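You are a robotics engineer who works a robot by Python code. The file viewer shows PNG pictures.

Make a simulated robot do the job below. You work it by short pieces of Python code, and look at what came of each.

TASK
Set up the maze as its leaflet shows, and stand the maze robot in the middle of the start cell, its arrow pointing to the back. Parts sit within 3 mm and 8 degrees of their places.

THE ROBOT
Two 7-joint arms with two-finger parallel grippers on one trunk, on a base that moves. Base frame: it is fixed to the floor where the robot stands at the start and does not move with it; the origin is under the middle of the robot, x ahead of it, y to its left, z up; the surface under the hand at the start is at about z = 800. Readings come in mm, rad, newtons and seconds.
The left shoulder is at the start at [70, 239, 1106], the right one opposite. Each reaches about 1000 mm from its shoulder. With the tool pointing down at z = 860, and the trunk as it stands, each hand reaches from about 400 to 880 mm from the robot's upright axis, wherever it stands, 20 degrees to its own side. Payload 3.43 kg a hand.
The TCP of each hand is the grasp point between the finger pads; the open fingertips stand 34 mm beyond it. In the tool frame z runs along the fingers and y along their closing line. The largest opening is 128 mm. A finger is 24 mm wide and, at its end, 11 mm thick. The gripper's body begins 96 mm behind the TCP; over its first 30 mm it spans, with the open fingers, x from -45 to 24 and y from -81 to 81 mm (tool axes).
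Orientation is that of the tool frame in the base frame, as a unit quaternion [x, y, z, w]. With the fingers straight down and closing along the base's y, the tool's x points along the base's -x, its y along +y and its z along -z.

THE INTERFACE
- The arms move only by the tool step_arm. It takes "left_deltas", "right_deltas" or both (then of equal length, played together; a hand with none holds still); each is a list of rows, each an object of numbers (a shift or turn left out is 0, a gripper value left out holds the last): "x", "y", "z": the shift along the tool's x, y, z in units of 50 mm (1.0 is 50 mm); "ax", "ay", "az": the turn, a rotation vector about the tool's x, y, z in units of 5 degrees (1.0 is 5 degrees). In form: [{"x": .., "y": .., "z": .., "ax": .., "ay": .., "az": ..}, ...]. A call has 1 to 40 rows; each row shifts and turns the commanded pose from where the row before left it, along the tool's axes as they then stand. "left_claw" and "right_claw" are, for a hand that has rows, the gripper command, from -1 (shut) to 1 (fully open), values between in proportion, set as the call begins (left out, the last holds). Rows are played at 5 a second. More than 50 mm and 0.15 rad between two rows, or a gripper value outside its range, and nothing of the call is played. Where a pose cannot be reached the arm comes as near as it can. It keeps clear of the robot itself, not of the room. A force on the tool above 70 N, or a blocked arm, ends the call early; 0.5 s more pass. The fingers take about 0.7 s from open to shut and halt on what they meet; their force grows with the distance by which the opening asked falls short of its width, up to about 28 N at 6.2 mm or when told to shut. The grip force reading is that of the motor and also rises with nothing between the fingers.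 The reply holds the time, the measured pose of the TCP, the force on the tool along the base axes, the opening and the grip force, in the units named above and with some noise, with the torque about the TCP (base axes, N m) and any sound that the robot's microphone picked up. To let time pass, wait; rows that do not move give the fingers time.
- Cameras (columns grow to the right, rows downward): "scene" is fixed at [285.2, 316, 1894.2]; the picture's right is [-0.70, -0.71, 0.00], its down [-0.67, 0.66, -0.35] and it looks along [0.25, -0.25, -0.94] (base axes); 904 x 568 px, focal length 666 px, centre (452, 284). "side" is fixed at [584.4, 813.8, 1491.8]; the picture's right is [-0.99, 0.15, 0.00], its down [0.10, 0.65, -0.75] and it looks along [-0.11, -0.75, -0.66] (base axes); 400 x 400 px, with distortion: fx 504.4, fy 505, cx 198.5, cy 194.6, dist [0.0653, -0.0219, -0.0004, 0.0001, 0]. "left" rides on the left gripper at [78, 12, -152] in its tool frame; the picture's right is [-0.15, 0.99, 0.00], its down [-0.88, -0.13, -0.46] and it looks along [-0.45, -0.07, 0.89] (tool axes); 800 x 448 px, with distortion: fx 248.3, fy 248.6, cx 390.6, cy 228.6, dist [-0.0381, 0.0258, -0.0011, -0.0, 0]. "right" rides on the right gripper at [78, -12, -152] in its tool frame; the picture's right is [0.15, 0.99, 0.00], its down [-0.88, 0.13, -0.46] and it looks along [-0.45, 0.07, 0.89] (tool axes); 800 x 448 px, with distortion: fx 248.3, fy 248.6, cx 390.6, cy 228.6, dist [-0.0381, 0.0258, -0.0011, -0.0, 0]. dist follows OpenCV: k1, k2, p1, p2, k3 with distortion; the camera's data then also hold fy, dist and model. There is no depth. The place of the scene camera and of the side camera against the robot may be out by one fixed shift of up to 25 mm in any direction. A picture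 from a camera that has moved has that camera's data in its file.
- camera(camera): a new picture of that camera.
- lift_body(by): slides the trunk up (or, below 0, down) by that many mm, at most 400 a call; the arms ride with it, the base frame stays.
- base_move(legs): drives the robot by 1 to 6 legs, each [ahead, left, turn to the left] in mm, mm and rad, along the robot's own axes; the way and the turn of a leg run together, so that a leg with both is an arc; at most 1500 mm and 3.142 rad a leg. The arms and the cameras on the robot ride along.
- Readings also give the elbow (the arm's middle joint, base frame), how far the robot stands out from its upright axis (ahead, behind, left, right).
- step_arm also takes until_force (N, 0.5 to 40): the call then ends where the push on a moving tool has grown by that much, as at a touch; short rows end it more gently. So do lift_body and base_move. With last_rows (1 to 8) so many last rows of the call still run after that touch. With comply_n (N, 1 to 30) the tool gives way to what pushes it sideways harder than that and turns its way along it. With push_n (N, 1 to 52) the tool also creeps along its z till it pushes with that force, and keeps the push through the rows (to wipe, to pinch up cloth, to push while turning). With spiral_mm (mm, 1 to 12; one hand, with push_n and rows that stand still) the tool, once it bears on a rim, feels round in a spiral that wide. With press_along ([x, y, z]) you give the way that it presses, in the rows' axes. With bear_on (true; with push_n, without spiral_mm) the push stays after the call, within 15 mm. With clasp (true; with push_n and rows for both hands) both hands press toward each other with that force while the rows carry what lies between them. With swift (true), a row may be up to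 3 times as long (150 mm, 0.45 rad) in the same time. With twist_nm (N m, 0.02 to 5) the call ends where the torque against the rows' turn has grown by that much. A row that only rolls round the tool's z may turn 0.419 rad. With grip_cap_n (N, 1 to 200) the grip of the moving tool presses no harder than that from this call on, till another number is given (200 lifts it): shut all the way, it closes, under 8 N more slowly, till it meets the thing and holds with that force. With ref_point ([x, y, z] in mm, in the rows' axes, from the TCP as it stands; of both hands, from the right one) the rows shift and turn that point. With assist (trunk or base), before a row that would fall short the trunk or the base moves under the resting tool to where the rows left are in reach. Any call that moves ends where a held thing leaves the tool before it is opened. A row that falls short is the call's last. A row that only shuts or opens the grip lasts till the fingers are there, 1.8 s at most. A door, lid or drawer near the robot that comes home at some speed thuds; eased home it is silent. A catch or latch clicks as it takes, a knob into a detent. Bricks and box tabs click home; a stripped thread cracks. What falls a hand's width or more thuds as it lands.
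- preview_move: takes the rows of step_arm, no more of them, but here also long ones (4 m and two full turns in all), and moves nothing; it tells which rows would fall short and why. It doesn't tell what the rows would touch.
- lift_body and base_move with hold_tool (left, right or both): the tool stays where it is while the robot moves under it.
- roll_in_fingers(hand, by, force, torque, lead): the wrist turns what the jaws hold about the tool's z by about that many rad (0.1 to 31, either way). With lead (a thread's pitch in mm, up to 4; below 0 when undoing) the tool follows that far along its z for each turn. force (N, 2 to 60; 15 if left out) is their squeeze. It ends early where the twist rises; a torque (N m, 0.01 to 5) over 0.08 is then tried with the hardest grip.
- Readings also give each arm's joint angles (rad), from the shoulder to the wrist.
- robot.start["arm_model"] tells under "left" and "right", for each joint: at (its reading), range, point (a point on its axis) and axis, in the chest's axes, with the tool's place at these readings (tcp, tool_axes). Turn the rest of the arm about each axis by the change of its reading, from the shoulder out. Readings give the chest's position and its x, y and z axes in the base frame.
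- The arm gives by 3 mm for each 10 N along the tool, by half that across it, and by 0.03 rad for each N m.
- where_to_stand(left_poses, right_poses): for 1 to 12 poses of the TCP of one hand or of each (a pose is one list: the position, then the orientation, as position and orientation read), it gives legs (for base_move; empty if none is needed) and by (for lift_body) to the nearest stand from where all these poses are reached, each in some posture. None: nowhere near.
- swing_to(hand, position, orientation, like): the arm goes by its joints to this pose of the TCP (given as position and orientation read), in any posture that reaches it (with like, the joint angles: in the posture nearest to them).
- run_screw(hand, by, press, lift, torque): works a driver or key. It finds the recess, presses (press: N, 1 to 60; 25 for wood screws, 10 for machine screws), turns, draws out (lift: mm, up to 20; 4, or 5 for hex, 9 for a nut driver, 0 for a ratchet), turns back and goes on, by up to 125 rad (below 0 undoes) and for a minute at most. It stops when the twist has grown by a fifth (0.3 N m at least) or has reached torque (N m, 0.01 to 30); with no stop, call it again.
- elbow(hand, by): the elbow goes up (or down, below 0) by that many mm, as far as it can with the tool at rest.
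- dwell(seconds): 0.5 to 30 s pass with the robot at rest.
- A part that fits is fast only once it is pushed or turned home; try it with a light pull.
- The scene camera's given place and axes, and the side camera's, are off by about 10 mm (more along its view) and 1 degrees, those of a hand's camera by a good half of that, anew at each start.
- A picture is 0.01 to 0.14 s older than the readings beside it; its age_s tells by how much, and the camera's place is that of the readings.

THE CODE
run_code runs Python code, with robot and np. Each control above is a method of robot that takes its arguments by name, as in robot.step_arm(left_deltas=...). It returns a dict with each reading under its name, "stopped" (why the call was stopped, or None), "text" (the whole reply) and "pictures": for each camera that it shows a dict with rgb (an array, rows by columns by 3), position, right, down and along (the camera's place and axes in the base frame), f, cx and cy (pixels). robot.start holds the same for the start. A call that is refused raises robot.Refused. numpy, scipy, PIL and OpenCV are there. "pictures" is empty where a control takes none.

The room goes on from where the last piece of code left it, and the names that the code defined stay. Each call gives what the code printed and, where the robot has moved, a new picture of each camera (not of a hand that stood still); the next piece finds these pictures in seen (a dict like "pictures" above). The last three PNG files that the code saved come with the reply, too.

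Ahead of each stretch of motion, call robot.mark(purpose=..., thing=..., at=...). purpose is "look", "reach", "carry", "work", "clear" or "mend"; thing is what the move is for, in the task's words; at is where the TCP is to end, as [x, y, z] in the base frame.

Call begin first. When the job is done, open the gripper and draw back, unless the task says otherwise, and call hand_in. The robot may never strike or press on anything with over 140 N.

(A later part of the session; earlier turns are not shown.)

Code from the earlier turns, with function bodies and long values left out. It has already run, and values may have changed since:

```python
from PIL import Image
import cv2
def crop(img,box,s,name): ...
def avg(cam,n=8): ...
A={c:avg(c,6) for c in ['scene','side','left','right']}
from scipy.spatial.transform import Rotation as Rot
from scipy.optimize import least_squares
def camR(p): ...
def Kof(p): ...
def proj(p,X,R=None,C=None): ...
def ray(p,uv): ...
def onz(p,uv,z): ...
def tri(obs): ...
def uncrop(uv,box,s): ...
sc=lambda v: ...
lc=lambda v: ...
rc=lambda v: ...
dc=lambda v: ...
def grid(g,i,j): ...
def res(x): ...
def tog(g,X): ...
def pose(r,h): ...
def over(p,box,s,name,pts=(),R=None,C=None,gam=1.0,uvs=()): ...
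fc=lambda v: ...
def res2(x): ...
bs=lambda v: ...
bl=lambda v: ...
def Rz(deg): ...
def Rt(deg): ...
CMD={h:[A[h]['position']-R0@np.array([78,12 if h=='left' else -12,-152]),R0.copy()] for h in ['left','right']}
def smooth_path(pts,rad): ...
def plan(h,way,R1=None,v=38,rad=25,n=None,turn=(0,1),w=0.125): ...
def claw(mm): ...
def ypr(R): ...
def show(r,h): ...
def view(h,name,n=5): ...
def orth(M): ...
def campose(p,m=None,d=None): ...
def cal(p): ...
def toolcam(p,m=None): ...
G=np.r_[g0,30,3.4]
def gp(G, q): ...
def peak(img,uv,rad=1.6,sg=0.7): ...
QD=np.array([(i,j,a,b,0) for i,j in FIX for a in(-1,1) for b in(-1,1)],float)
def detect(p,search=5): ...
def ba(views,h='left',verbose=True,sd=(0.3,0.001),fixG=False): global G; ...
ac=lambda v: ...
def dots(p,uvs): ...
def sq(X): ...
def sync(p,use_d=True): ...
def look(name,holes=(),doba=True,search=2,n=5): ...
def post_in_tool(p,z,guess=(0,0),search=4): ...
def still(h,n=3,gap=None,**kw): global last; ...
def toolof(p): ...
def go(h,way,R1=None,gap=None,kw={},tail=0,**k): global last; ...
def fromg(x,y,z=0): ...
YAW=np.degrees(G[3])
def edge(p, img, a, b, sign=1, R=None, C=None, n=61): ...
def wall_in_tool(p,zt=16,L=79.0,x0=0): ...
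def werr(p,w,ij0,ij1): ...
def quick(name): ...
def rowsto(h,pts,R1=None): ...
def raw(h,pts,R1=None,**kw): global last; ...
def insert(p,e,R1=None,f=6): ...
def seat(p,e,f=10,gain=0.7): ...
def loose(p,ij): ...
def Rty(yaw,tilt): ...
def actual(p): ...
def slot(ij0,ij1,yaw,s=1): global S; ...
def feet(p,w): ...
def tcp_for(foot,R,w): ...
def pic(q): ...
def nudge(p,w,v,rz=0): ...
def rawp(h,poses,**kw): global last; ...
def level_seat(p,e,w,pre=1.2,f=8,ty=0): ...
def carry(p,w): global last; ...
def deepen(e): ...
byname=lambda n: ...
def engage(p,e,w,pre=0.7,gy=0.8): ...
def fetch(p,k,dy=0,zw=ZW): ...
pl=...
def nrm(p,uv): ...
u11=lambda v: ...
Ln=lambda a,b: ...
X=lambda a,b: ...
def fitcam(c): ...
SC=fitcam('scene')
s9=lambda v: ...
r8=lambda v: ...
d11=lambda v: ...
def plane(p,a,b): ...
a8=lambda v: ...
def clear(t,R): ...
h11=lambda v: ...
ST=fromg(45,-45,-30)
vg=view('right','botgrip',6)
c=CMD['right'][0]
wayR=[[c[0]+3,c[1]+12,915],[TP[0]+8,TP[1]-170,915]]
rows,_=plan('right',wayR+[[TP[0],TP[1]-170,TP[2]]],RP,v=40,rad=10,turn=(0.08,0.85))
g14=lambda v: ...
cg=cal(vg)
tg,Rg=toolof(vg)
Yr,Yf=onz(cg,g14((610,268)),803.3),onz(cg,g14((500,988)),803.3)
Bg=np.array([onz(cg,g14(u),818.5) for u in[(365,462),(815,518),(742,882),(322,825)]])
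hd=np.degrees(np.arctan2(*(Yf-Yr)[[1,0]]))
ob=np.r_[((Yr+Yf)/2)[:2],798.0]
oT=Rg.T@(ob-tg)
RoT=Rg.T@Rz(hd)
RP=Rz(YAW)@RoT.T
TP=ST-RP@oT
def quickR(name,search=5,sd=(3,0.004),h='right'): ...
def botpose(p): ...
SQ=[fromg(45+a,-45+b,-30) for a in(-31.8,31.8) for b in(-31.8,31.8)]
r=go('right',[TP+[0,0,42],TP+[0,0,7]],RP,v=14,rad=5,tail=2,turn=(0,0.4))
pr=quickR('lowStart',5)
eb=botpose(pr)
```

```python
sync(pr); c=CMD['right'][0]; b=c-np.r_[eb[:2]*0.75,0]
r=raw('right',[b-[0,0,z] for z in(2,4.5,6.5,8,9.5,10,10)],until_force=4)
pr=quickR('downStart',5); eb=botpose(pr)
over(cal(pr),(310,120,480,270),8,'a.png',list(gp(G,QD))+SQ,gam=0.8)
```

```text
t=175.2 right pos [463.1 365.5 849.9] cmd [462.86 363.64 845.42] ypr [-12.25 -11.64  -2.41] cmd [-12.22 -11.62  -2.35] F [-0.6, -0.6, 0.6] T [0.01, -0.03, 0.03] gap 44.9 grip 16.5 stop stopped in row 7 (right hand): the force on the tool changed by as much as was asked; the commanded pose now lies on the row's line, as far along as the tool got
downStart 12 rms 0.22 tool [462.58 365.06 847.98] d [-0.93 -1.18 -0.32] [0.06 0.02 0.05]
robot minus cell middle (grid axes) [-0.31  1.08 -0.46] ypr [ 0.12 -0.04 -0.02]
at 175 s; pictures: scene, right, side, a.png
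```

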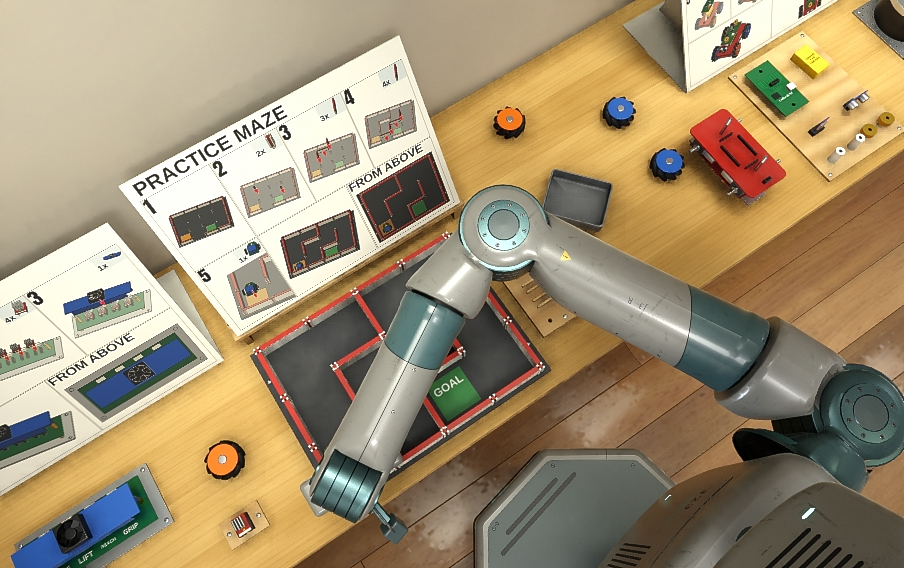

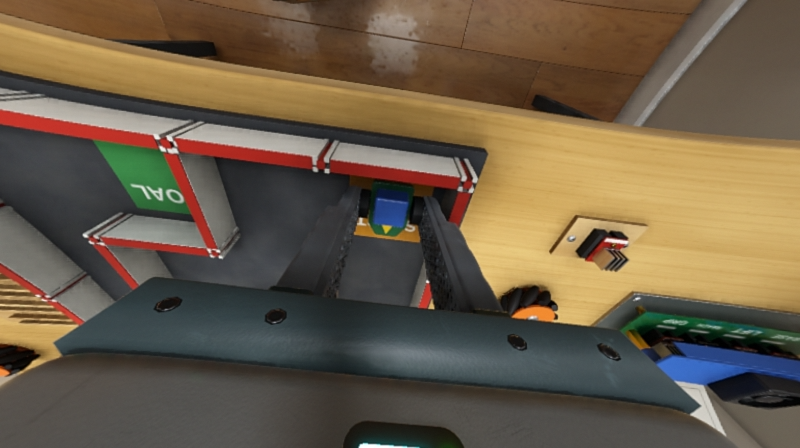

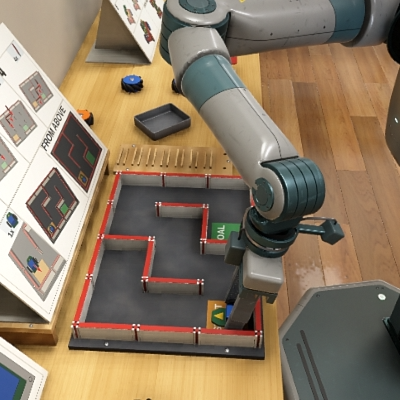

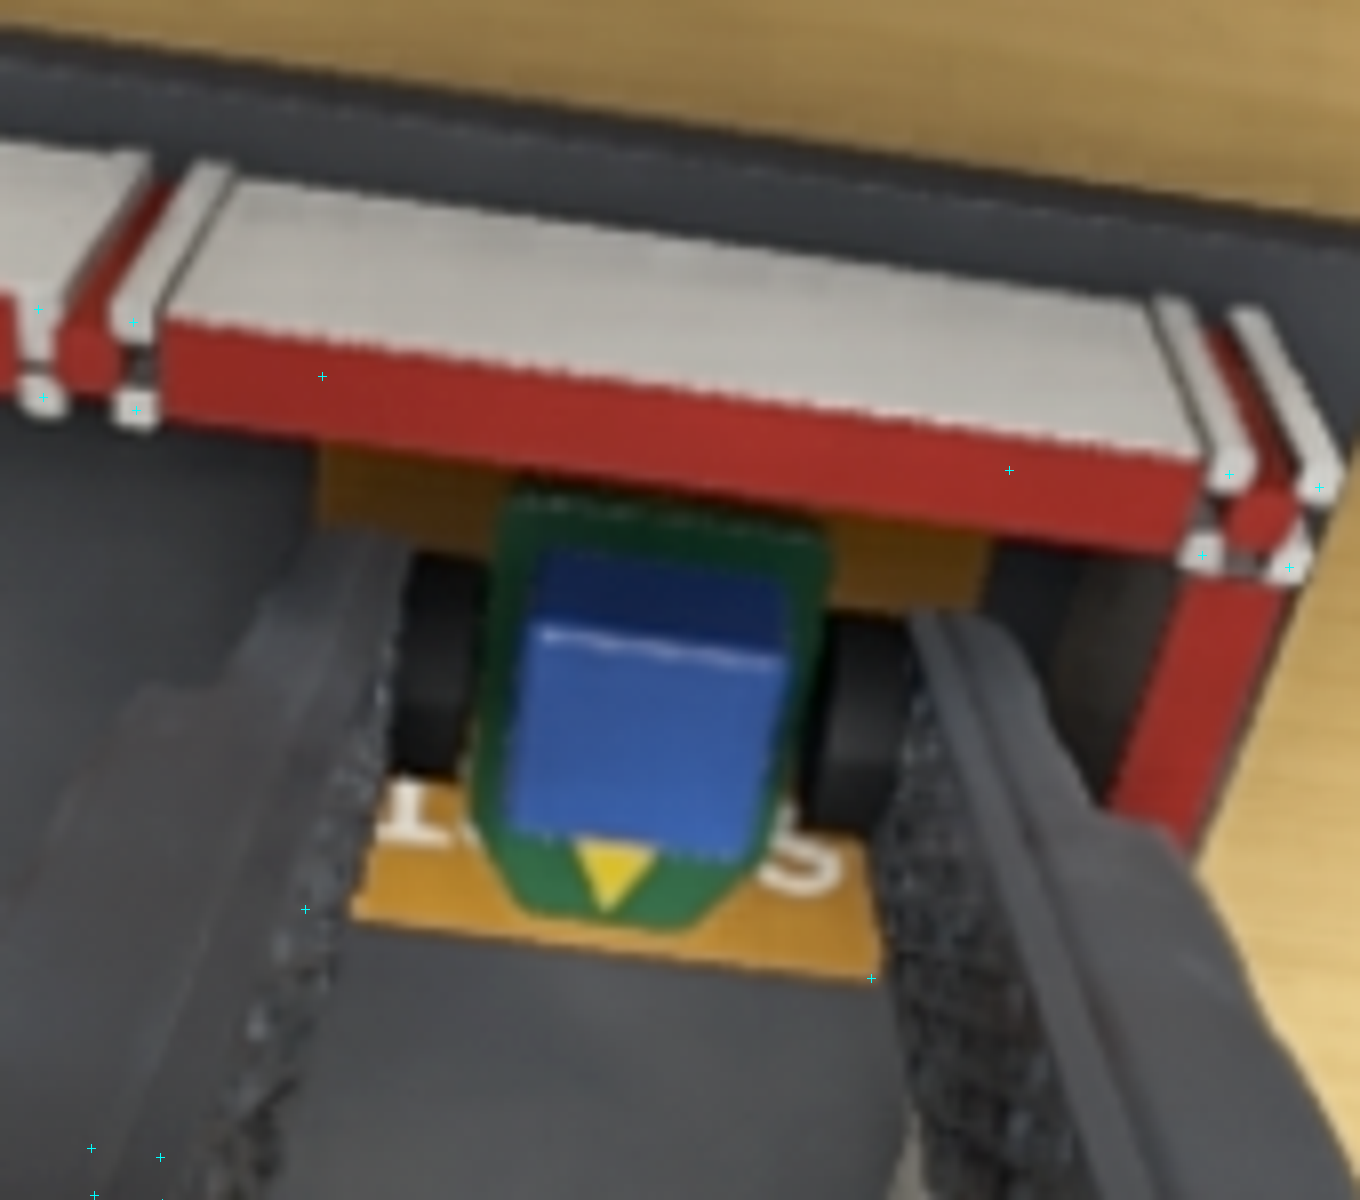

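```python
sync(pr); c=CMD['right'][0]
robot.mark(purpose='clear',thing='maze robot',at=[c[0],c[1],c[2]+55])
r=still('right',2,gap=51.5)
r=go('right',[c+[0,-0.3,55]],None,v=14,tail=1)
pr=quickR('upStart',5)
over(cal(pr),(320,100,470,230),10,'a.png',list(gp(G,QD))+SQ+[fromg(45+a,-45+b,-30+5.3) for a,b in[(-25,-15),(-25,15),(25,-8),(25,8),(25,0)]]+[fromg(36+a,-45+b,-30+20.5) for a in(-11.3,11.3) for b in(-11.3,11.3)],gam=0.8)
```

```text
t=176.0 right pos [463.  365.3 849.9] cmd [462.58 365.06 847.98] ypr [-12.25 -11.52  -2.4 ] cmd [-12.2  -11.6   -2.37] F [-0.1, -0.3, -0.5] T [-0.01, 0.04, -0.01] gap 51.2 grip 0.1 stop None
t=177.9 right pos [461.8 364.6 903.5] cmd [462.58 364.76 902.98] ypr [-12.25 -11.52  -2.4 ] cmd [-12.2  -11.6   -2.37] F [0.9, 0.7, 0.2] T [0.0, 0.0, 0.0] gap 51.2 grip 0.0 stop None
upStart 36 rms 0.27 tool [461.92 364.65 902.98] d [-0.26 -0.6   0.04] [0.11 0.1  0.01]
at 178 s; pictures: scene, right, side, a.png
```

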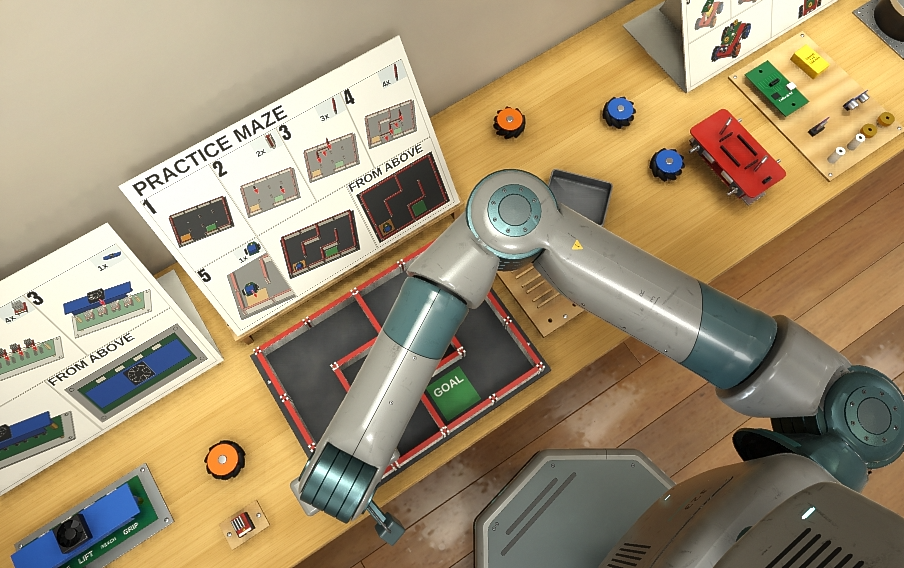

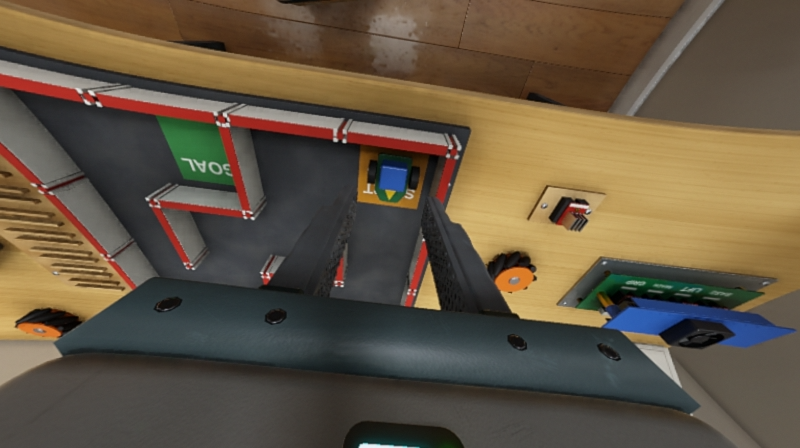

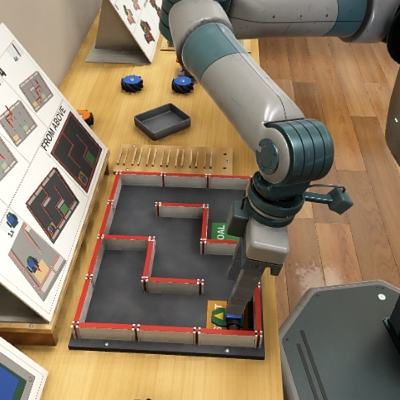

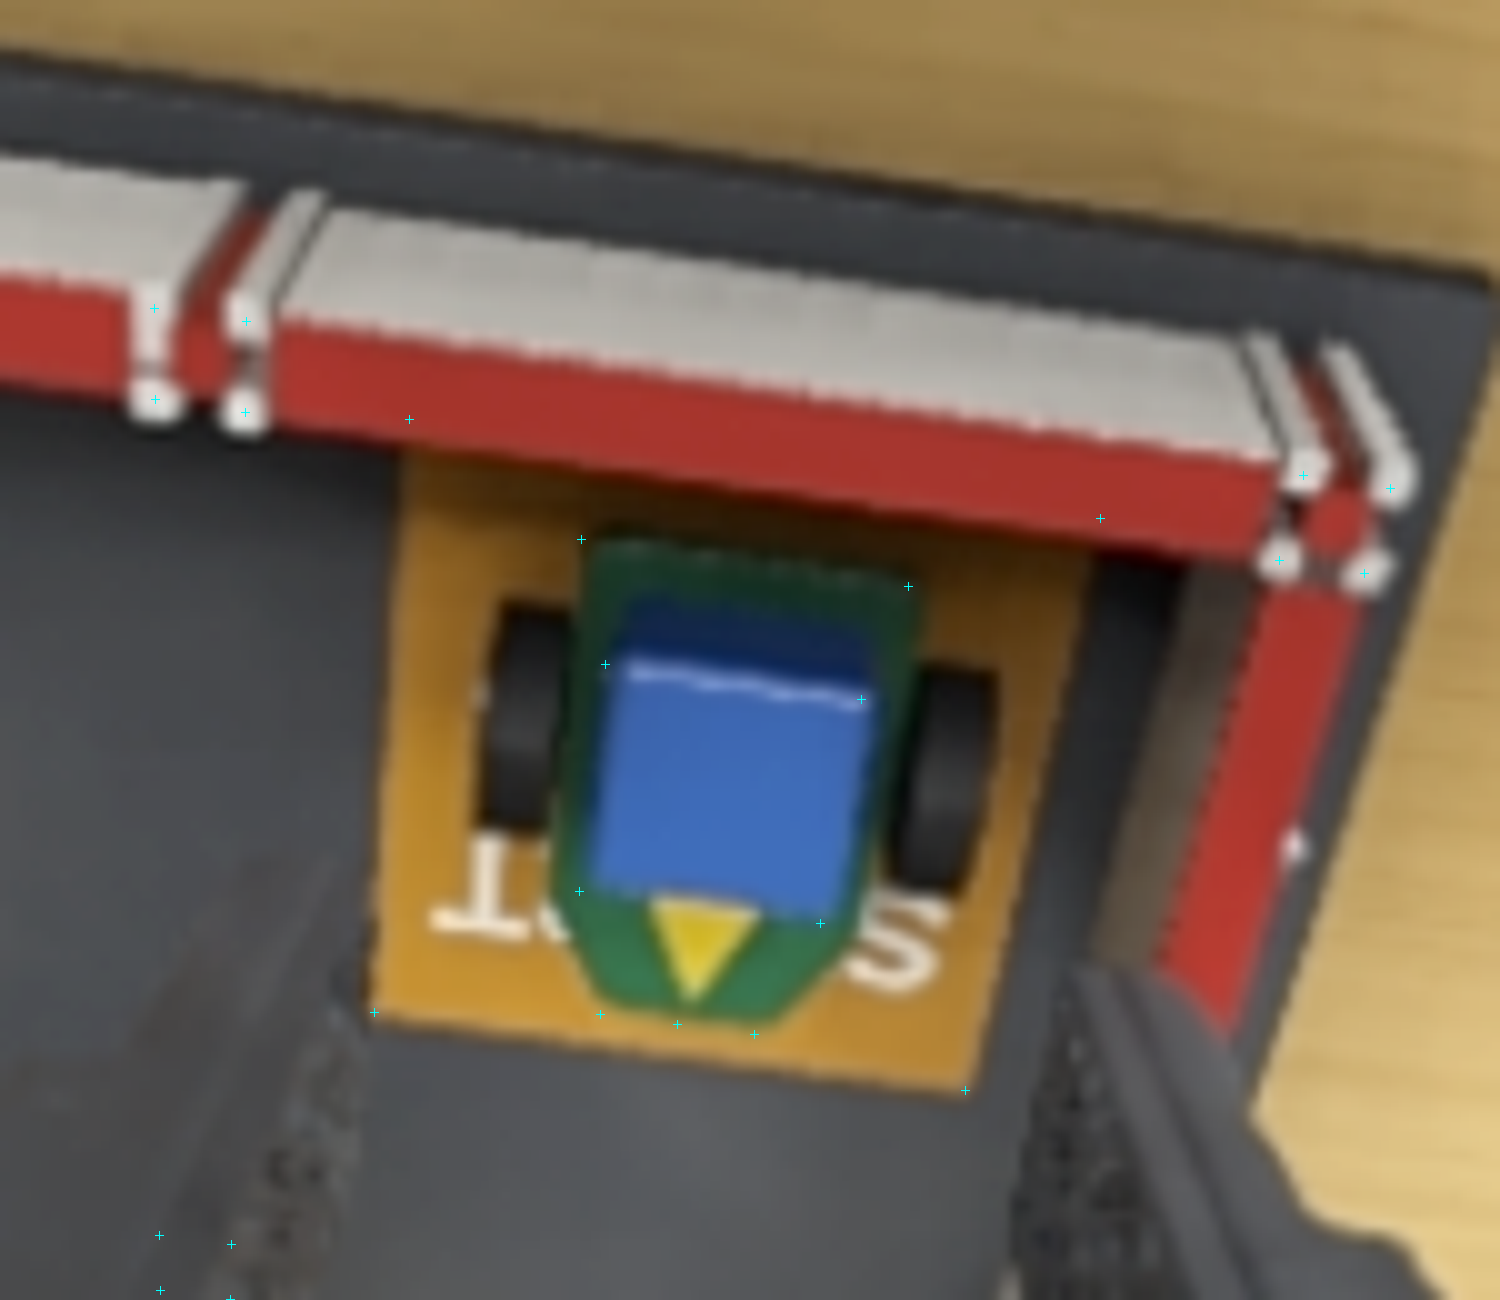

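```python
sync(pr); c=CMD['right'][0]; endp=[470,-10,1010]
rows,en=plan('right',[c+[0,-10,45],endp],Rt(YAW),v=38,rad=25); pv=robot.preview_move(right_deltas=rows)['text']; print(pv); assert 'every row' in pv
robot.mark(purpose='clear',thing='maze robot',at=endp)
r=robot.step_arm(right_deltas=rows,right_claw=1,left_deltas=[{'x':0.}]*len(rows),left_claw=1); CMD['right']=en; last=r; show(r,'right')
pe=quickR('end',5); SC2=dict(SC,rgb=avg('scene',6)['rgb'])
def rect(p,z=0,s=3.6):
    I,J=np.meshgrid(np.arange(-20,380,1/s),np.arange(290,-20,-1/s)); cs,sn=np.cos(G[3]),np.sin(G[3])
    X=np.c_[(G[0]+J*cs+I*sn).ravel(),(G[1]+J*sn-I*cs).ravel(),np.full(I.size,G[2]+z)]; uv=proj(p,X).reshape(I.shape+(2,)).astype(np.float32)
    im=cv2.remap(p['rgb'],uv[...,0],uv[...,1],cv2.INTER_CUBIC)
    for i in range(5):
        for j in range(4): cv2.drawMarker(im,(int(round((20+i*G[4])*s)),int(round((290-j*G[4])*s))),(0,255,255),cv2.MARKER_CROSS,9,1)
    return im
Image.fromarray(rect(SC2)).save('a.png'); Image.fromarray(rect(cal(pe))).save('b.png')
d=np.abs(SC2['rgb'].astype(int)-A['scene']['rgb']).max(2); Image.fromarray(np.clip(d*3,0,255).astype(np.uint8)).save('c.png')
loose(pe,(3,1)); loose(pe,(1,2)); loose(pl,(1,2))
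```

```text
every row is in reach
t=181.1 right pos [ 470.3  -11.2 1008.2] cmd [ 470.  -10. 1010.] ypr [-11.48  -0.59   0.17] cmd [-11.52   0.    -0.  ] F [0.4, 0.5, 0.2] T [0.05, 0.02, -0.01] gap 128.2 grip 0.0 stop None
end 60 rms 0.20 tool [ 470.48   -9.86 1008.61] d [-0.2  -0.11  0.33] [0.05 0.15 0.05]
post (3, 1) off [-0.1 -0.   0. ] turn 1.2 a 3.47
post (1, 2) off [-0.33 -0.09  0.  ] turn 0.3 a 3.63
post (1, 2) off [ 0.15 -0.24  0.  ] turn 1.8 a 3.45
at 181 s; pictures: scene, right, left, side, a.png, b.png, c.png
```

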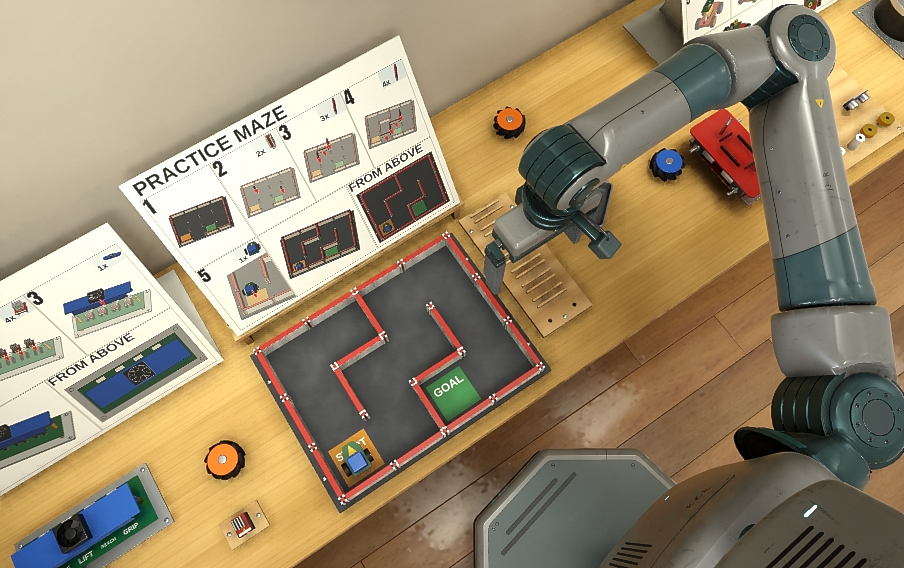

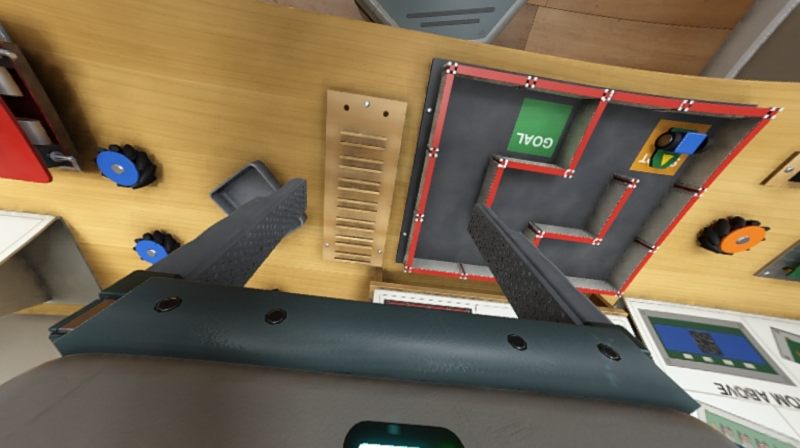

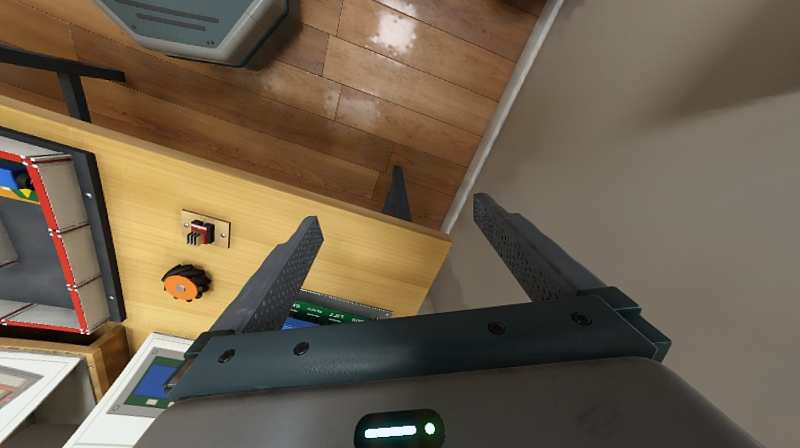

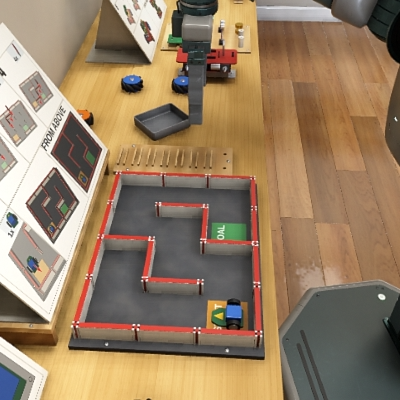

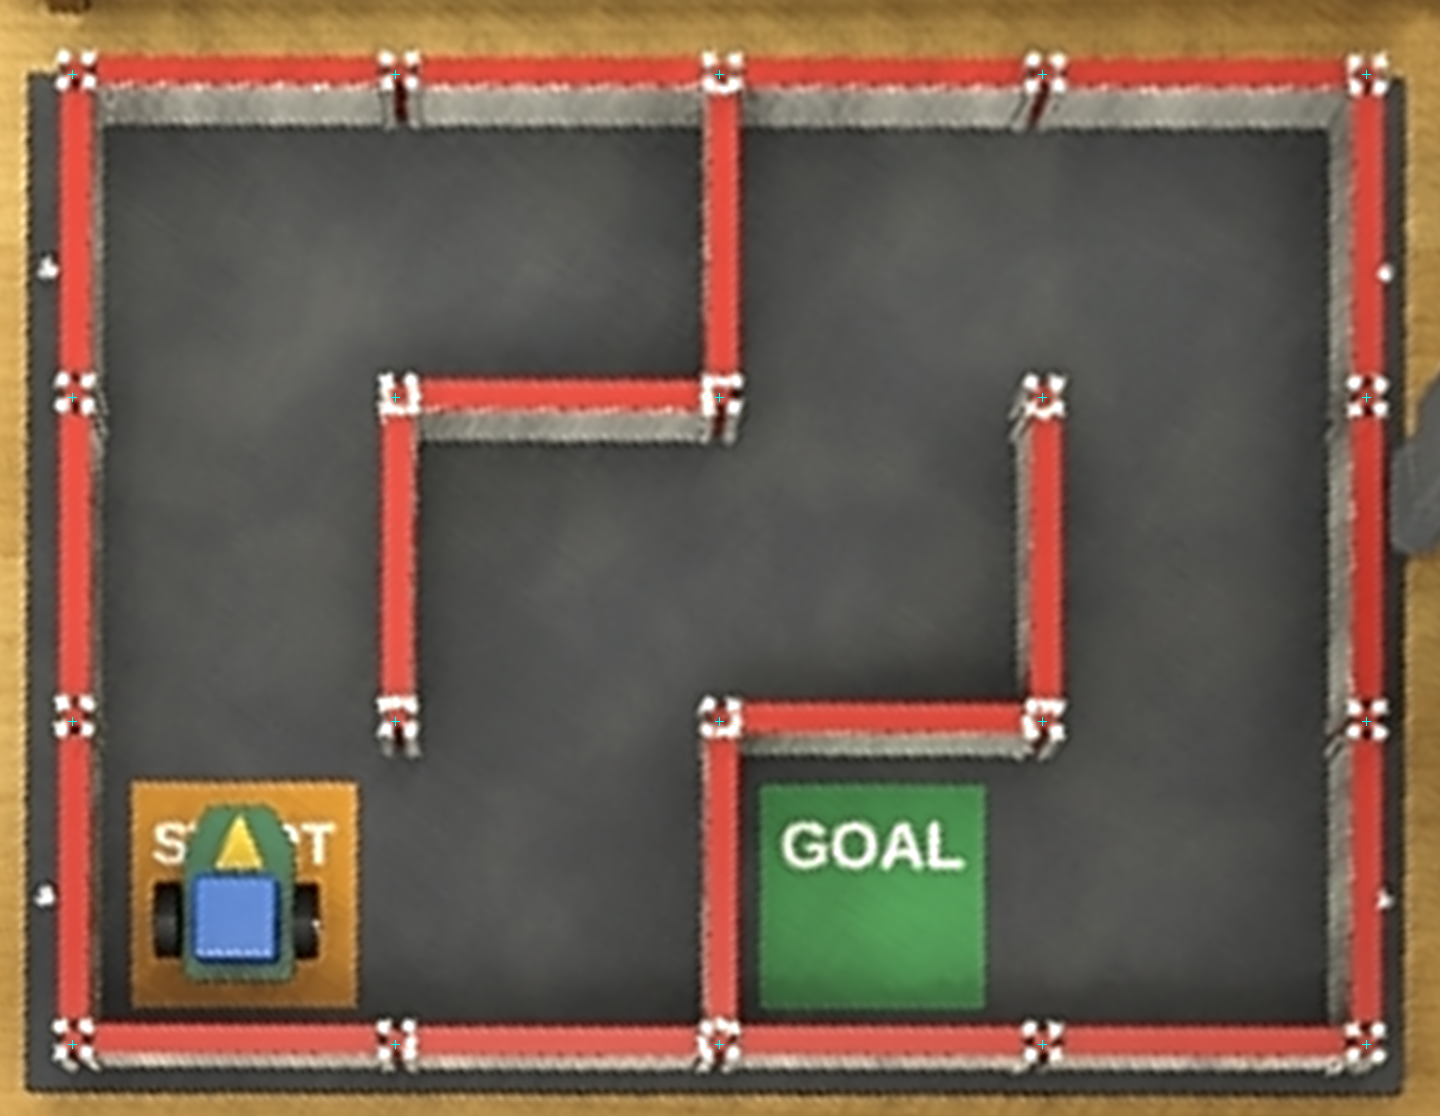

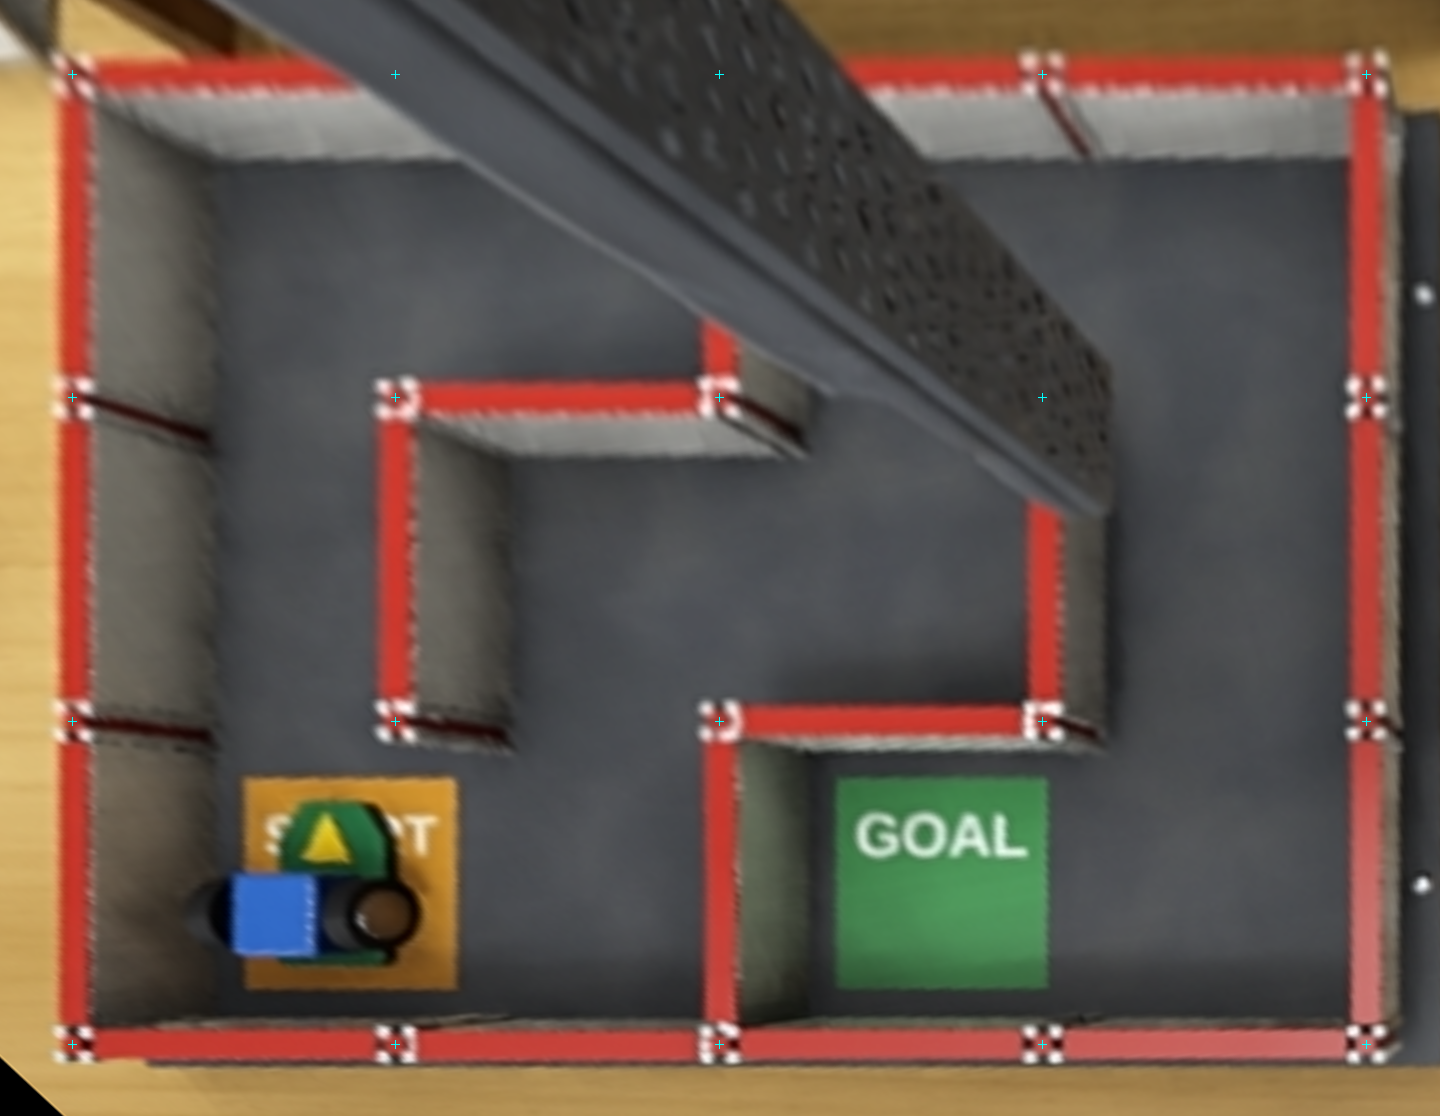

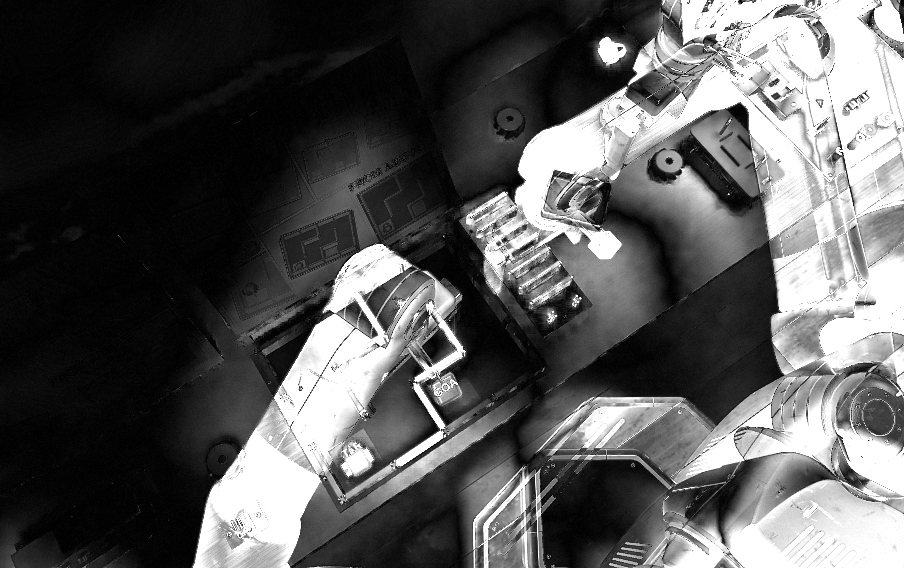

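Request:
hand_in()

```text
Handed in.
```

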